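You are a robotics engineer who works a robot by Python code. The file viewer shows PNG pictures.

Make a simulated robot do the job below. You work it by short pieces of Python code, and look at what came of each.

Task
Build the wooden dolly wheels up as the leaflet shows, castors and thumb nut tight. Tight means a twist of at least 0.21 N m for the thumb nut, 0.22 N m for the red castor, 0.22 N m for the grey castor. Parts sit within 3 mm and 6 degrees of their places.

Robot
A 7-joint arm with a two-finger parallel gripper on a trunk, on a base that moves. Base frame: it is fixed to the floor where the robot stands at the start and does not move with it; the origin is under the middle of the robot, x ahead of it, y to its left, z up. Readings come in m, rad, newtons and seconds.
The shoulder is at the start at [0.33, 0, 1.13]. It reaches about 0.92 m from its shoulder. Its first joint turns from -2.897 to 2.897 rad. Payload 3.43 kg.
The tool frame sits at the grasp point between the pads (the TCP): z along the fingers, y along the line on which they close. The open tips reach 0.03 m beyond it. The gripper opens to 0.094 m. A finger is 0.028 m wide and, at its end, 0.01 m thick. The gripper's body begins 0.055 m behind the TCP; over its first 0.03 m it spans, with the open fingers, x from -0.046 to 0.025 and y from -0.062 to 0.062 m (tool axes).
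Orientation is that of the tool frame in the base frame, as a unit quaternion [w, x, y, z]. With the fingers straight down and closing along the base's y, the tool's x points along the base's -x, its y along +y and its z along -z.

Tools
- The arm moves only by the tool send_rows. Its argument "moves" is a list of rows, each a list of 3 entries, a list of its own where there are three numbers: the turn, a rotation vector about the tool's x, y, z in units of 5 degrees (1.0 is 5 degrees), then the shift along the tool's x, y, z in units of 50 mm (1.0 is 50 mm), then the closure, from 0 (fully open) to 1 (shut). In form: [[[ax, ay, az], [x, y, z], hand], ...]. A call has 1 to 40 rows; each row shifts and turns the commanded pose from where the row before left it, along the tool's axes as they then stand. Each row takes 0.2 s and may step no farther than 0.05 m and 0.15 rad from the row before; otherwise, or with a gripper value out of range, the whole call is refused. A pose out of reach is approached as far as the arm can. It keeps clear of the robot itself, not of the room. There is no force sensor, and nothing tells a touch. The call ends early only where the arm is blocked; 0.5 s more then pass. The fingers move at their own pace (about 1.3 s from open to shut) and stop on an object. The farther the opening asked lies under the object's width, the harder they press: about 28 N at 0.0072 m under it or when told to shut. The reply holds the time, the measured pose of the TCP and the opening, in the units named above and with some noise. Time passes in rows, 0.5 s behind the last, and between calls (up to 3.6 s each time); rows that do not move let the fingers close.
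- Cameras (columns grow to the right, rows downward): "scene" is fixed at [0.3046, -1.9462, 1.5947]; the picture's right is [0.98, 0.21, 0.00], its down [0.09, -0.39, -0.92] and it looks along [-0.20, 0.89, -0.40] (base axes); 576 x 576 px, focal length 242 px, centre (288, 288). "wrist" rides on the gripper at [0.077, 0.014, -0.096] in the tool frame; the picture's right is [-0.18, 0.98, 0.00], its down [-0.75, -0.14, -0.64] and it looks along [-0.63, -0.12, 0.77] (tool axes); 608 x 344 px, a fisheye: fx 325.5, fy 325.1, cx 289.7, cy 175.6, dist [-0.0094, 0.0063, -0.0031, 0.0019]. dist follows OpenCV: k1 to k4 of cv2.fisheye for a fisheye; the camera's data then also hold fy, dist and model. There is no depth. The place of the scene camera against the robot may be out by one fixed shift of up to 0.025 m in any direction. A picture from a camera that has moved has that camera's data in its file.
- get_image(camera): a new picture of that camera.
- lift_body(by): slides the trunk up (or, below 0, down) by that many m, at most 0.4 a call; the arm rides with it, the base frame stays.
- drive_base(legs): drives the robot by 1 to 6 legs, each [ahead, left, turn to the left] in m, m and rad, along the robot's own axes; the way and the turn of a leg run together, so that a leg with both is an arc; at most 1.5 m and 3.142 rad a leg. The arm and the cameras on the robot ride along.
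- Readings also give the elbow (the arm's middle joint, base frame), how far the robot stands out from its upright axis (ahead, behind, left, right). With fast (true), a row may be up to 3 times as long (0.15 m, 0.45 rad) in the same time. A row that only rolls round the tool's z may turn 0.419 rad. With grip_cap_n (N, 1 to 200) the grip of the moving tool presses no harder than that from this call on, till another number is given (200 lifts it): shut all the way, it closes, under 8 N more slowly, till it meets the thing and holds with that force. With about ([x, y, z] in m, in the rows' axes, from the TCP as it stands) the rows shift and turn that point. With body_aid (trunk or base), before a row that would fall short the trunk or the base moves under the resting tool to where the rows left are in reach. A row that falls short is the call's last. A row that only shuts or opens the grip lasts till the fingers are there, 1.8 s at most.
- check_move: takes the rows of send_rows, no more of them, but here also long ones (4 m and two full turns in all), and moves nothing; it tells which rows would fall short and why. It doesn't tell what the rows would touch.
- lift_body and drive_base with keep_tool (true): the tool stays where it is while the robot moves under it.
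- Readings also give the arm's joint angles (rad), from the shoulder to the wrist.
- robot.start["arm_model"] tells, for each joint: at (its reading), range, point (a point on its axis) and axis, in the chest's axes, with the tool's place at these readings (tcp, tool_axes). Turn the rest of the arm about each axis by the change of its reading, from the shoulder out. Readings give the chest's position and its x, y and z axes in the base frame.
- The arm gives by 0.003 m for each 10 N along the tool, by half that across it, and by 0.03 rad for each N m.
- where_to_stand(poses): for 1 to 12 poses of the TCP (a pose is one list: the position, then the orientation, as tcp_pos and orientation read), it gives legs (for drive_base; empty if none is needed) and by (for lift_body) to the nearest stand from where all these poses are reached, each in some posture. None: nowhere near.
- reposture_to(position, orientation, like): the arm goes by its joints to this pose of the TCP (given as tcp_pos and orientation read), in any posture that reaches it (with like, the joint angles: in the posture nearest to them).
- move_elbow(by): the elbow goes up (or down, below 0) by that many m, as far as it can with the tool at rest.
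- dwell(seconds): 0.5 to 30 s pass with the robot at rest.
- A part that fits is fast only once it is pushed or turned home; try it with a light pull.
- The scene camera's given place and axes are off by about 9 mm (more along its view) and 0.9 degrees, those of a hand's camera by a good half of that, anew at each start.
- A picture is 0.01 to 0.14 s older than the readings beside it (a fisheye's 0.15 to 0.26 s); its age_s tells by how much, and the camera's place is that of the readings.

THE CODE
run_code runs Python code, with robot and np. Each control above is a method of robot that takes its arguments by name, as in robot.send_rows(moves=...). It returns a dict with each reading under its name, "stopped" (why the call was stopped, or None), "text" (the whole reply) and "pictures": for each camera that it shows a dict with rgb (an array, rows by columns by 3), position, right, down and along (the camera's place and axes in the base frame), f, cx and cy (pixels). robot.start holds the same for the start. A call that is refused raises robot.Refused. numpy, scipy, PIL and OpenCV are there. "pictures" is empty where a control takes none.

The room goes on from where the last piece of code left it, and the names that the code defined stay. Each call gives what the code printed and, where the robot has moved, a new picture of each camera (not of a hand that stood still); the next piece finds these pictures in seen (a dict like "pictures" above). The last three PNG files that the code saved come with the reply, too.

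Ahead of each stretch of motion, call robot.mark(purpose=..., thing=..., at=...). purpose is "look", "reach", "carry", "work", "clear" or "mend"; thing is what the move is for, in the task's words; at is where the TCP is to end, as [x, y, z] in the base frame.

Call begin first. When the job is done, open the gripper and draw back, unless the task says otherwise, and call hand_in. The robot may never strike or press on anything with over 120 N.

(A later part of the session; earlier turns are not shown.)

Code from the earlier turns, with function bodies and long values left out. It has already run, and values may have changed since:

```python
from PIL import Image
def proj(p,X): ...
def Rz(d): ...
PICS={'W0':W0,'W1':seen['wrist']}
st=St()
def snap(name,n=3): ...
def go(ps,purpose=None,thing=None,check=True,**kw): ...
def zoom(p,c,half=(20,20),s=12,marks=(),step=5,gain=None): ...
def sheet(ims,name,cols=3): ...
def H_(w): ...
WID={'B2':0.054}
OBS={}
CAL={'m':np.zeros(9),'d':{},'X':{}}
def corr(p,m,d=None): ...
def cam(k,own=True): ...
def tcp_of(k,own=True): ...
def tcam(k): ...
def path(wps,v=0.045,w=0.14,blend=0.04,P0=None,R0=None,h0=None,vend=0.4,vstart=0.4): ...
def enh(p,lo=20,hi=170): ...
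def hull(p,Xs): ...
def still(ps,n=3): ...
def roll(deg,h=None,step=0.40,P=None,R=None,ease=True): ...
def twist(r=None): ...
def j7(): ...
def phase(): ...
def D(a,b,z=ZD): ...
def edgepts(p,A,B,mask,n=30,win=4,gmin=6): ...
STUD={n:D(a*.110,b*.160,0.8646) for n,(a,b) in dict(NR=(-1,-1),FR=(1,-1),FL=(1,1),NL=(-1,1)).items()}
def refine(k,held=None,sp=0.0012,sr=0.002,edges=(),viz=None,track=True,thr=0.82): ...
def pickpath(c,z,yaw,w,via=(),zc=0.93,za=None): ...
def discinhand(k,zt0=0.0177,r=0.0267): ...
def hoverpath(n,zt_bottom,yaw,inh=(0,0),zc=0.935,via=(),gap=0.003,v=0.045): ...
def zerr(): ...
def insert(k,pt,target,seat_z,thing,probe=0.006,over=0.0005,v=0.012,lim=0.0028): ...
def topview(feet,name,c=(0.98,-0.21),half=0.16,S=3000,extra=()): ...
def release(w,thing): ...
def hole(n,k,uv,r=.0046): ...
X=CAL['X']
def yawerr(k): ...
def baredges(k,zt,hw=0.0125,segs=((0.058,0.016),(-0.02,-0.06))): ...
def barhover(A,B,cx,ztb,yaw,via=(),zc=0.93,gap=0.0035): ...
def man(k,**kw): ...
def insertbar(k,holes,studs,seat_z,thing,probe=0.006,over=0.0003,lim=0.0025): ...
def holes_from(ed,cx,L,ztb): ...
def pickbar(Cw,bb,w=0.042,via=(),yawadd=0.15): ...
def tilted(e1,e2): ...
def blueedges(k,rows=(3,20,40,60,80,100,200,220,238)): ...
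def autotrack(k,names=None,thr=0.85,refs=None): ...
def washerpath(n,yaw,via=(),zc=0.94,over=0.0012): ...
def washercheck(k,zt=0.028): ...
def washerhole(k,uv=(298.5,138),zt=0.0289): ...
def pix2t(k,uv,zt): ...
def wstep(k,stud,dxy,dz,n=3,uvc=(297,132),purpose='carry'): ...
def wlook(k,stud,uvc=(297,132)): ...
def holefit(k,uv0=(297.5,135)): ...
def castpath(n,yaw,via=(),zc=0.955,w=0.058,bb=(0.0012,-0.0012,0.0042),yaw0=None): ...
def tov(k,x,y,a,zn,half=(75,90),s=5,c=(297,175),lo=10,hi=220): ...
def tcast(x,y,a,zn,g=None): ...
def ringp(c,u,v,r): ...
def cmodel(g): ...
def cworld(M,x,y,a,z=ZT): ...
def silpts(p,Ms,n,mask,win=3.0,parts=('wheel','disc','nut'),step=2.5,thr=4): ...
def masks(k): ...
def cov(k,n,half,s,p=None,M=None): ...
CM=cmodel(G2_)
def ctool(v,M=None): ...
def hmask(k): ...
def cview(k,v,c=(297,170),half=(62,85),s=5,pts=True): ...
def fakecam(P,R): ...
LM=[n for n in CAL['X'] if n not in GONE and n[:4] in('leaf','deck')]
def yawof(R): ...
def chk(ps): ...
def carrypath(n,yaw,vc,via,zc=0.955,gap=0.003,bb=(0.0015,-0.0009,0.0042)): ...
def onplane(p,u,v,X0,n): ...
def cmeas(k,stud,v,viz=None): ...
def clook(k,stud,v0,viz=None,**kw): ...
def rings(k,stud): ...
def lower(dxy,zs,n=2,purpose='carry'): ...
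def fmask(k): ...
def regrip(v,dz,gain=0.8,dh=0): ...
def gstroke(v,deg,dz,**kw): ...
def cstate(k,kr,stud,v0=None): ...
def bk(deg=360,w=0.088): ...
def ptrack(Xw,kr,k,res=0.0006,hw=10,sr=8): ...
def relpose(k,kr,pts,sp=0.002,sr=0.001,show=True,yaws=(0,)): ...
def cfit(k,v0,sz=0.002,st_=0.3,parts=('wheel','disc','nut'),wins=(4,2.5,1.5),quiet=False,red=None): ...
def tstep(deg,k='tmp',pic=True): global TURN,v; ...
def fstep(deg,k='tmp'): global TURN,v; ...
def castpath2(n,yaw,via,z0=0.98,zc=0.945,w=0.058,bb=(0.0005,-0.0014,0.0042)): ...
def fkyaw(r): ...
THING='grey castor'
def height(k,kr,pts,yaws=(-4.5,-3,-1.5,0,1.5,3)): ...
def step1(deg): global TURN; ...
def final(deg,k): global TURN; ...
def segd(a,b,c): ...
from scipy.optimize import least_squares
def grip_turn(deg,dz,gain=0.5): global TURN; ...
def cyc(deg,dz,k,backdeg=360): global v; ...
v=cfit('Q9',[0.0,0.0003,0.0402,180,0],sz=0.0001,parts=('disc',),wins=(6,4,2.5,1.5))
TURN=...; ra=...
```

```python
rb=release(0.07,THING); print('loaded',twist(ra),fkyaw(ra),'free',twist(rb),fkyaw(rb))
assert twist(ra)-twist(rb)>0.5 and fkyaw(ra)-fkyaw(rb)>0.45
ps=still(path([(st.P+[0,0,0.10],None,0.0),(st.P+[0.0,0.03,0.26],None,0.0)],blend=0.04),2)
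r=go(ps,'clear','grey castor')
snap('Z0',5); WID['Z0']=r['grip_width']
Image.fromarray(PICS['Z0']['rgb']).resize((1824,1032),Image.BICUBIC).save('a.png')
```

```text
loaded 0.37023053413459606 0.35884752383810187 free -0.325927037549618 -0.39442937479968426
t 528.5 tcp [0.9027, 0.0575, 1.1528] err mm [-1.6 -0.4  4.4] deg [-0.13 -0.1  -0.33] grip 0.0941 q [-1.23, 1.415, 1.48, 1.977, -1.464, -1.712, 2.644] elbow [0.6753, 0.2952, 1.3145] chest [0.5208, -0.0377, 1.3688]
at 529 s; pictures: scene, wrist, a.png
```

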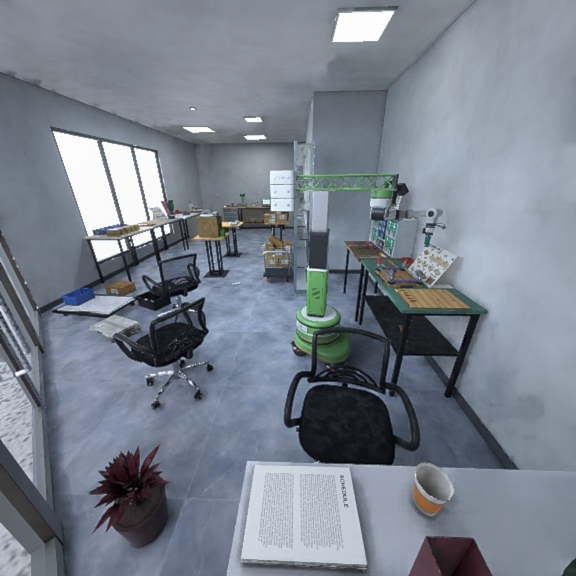

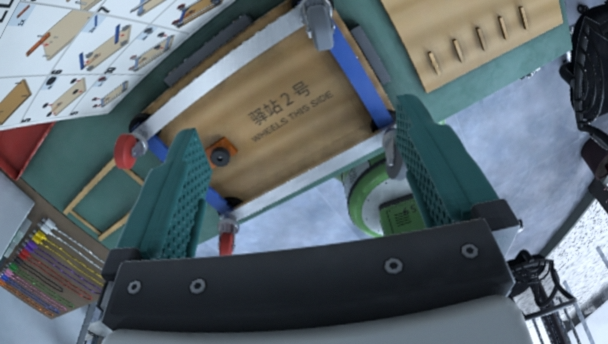

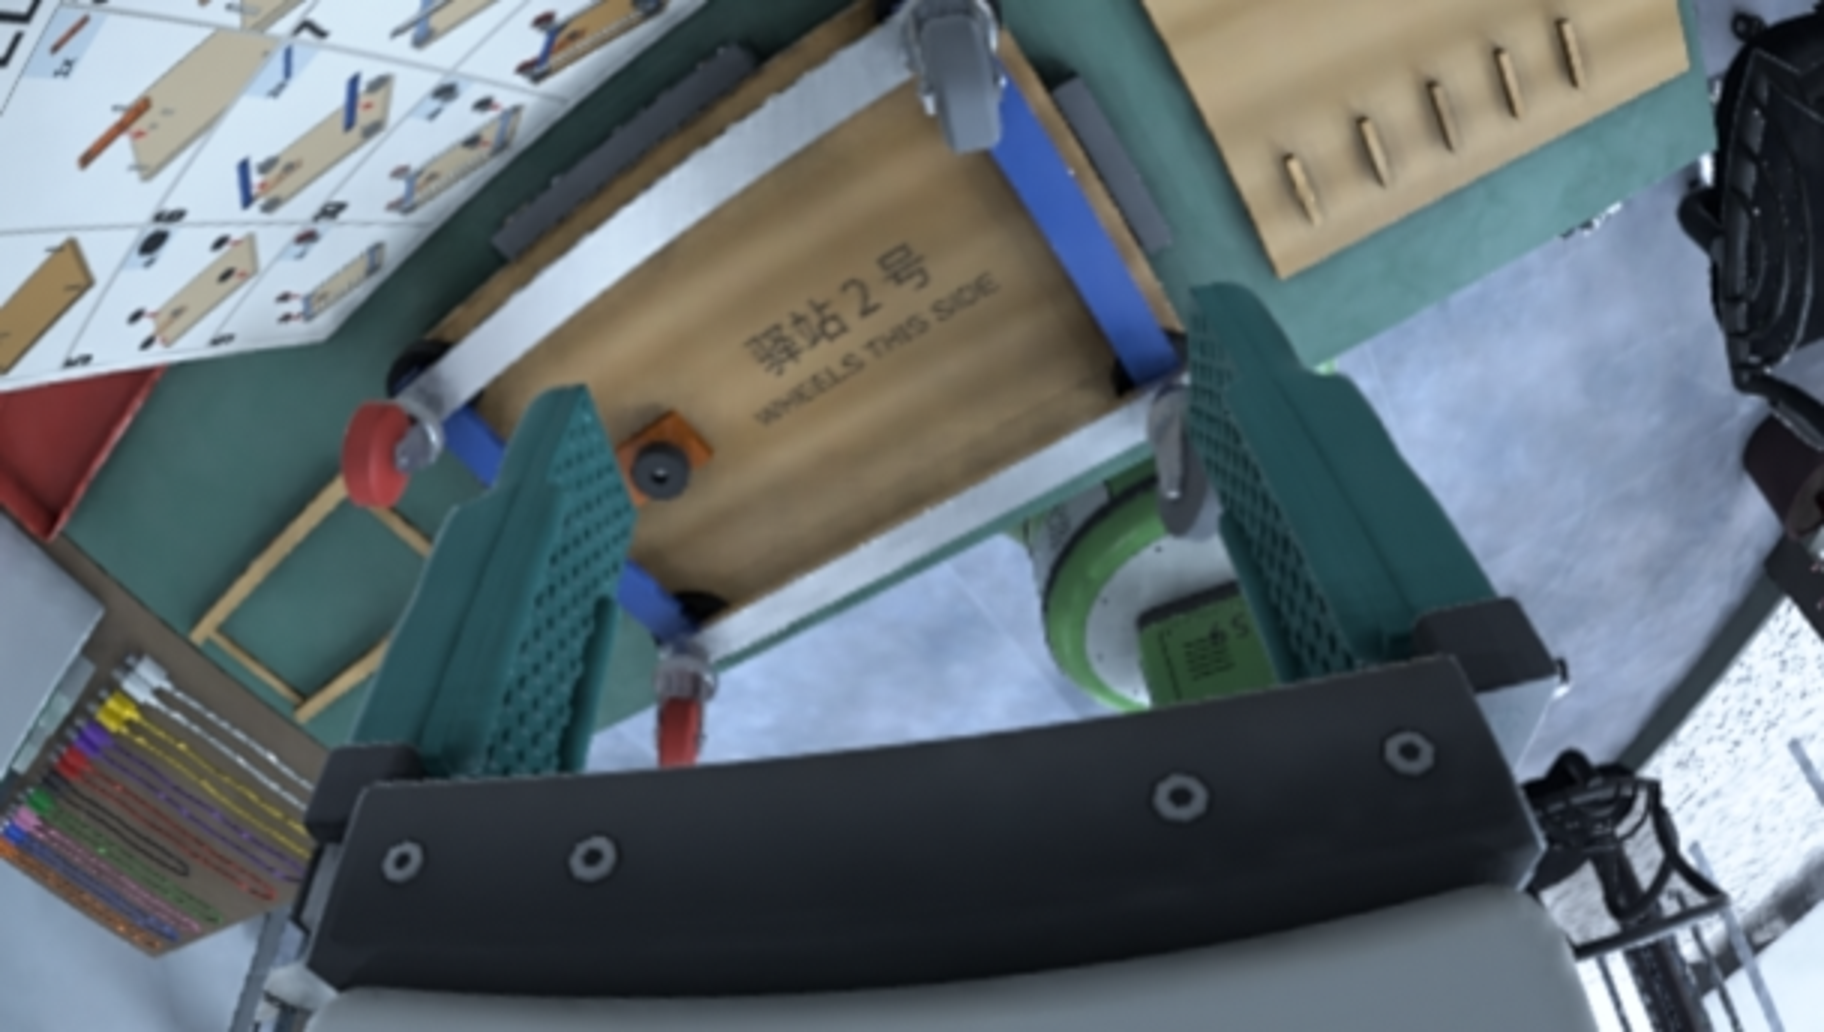

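```python
refine('Z0',sp=0.002)
p=cam('Z0'); ims=[]
for n,hdg in (('FL',326),('NL',150),('NR',147),('FR',170)):
    M=cworld(CM,*STUD[n][:2],np.radians(hdg),z=0.8533)
    ims.append(zoom(enh(p,10,220),proj(p,(M['wheel'].mean(0)+M['nut'].mean(0))/2)[0],(28,32),8,[hull(p,M[q])[0] for q in('wheel','disc','nut')],step=10))
sheet(ims,'a.png')
s0=robot.start['pictures']['scene']['rgb']; s1=robot.get_image(camera='scene')['pictures']['scene']['rgb']
im=Image.new('RGB',(1800,900)); im.paste(Image.fromarray(s0[180:400,290:510]).resize((900,900),Image.BICUBIC),(0,0)); im.paste(Image.fromarray(s1[180:400,290:510]).resize((900,900),Image.BICUBIC),(900,0)); im.save('b.png')
```

```text
Z0 pts 41 med 0.07 edge pts 0 med - d [-0.74 -0.96  2.18] [-0.17  0.05 -0.14] sd [0.53 0.48 0.51] bias [-1.08 -1.02  5.38]
at 529 s; pictures: a.png, b.png
```

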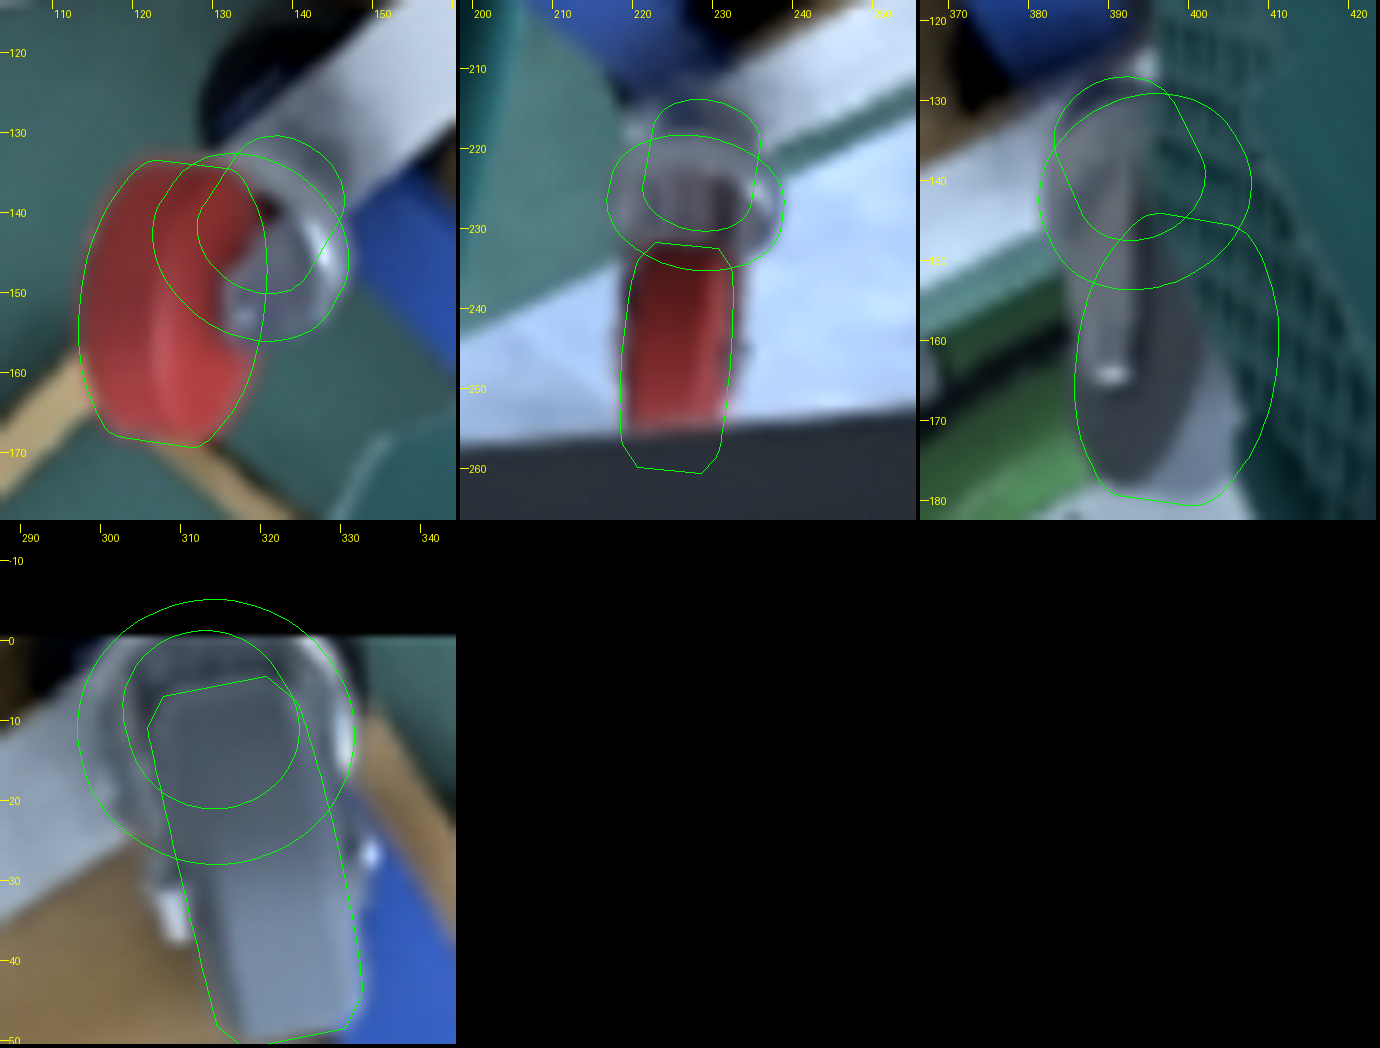

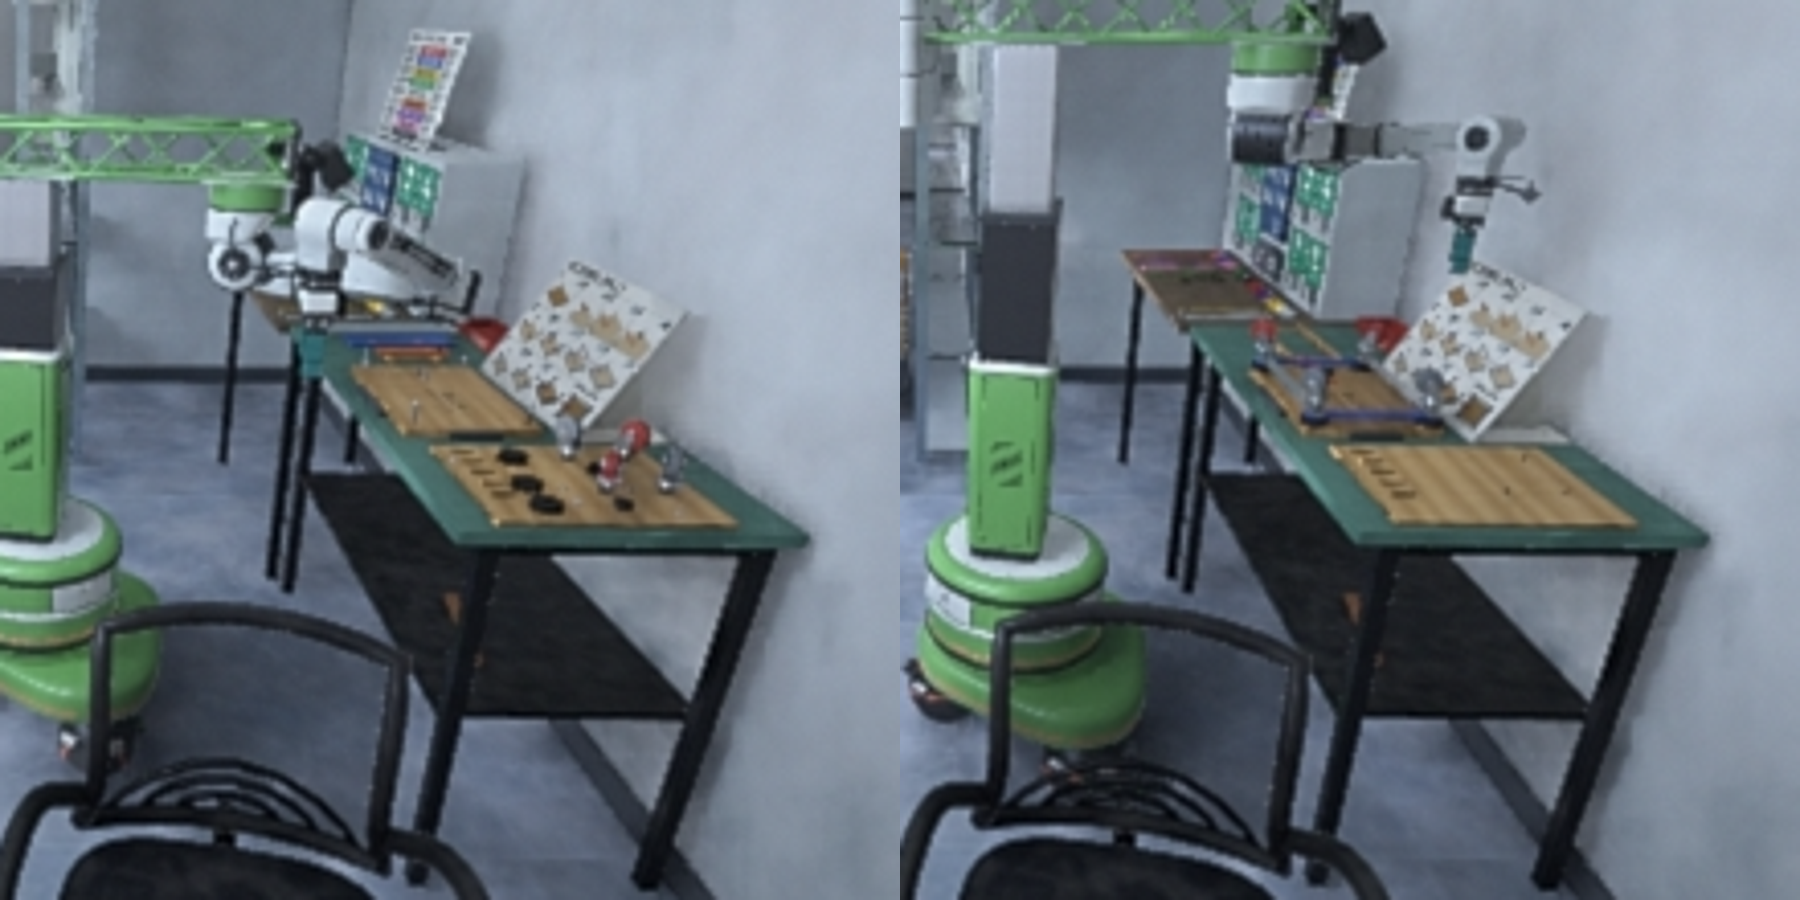

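Request:
hand_in()

```text
Handed in.
```

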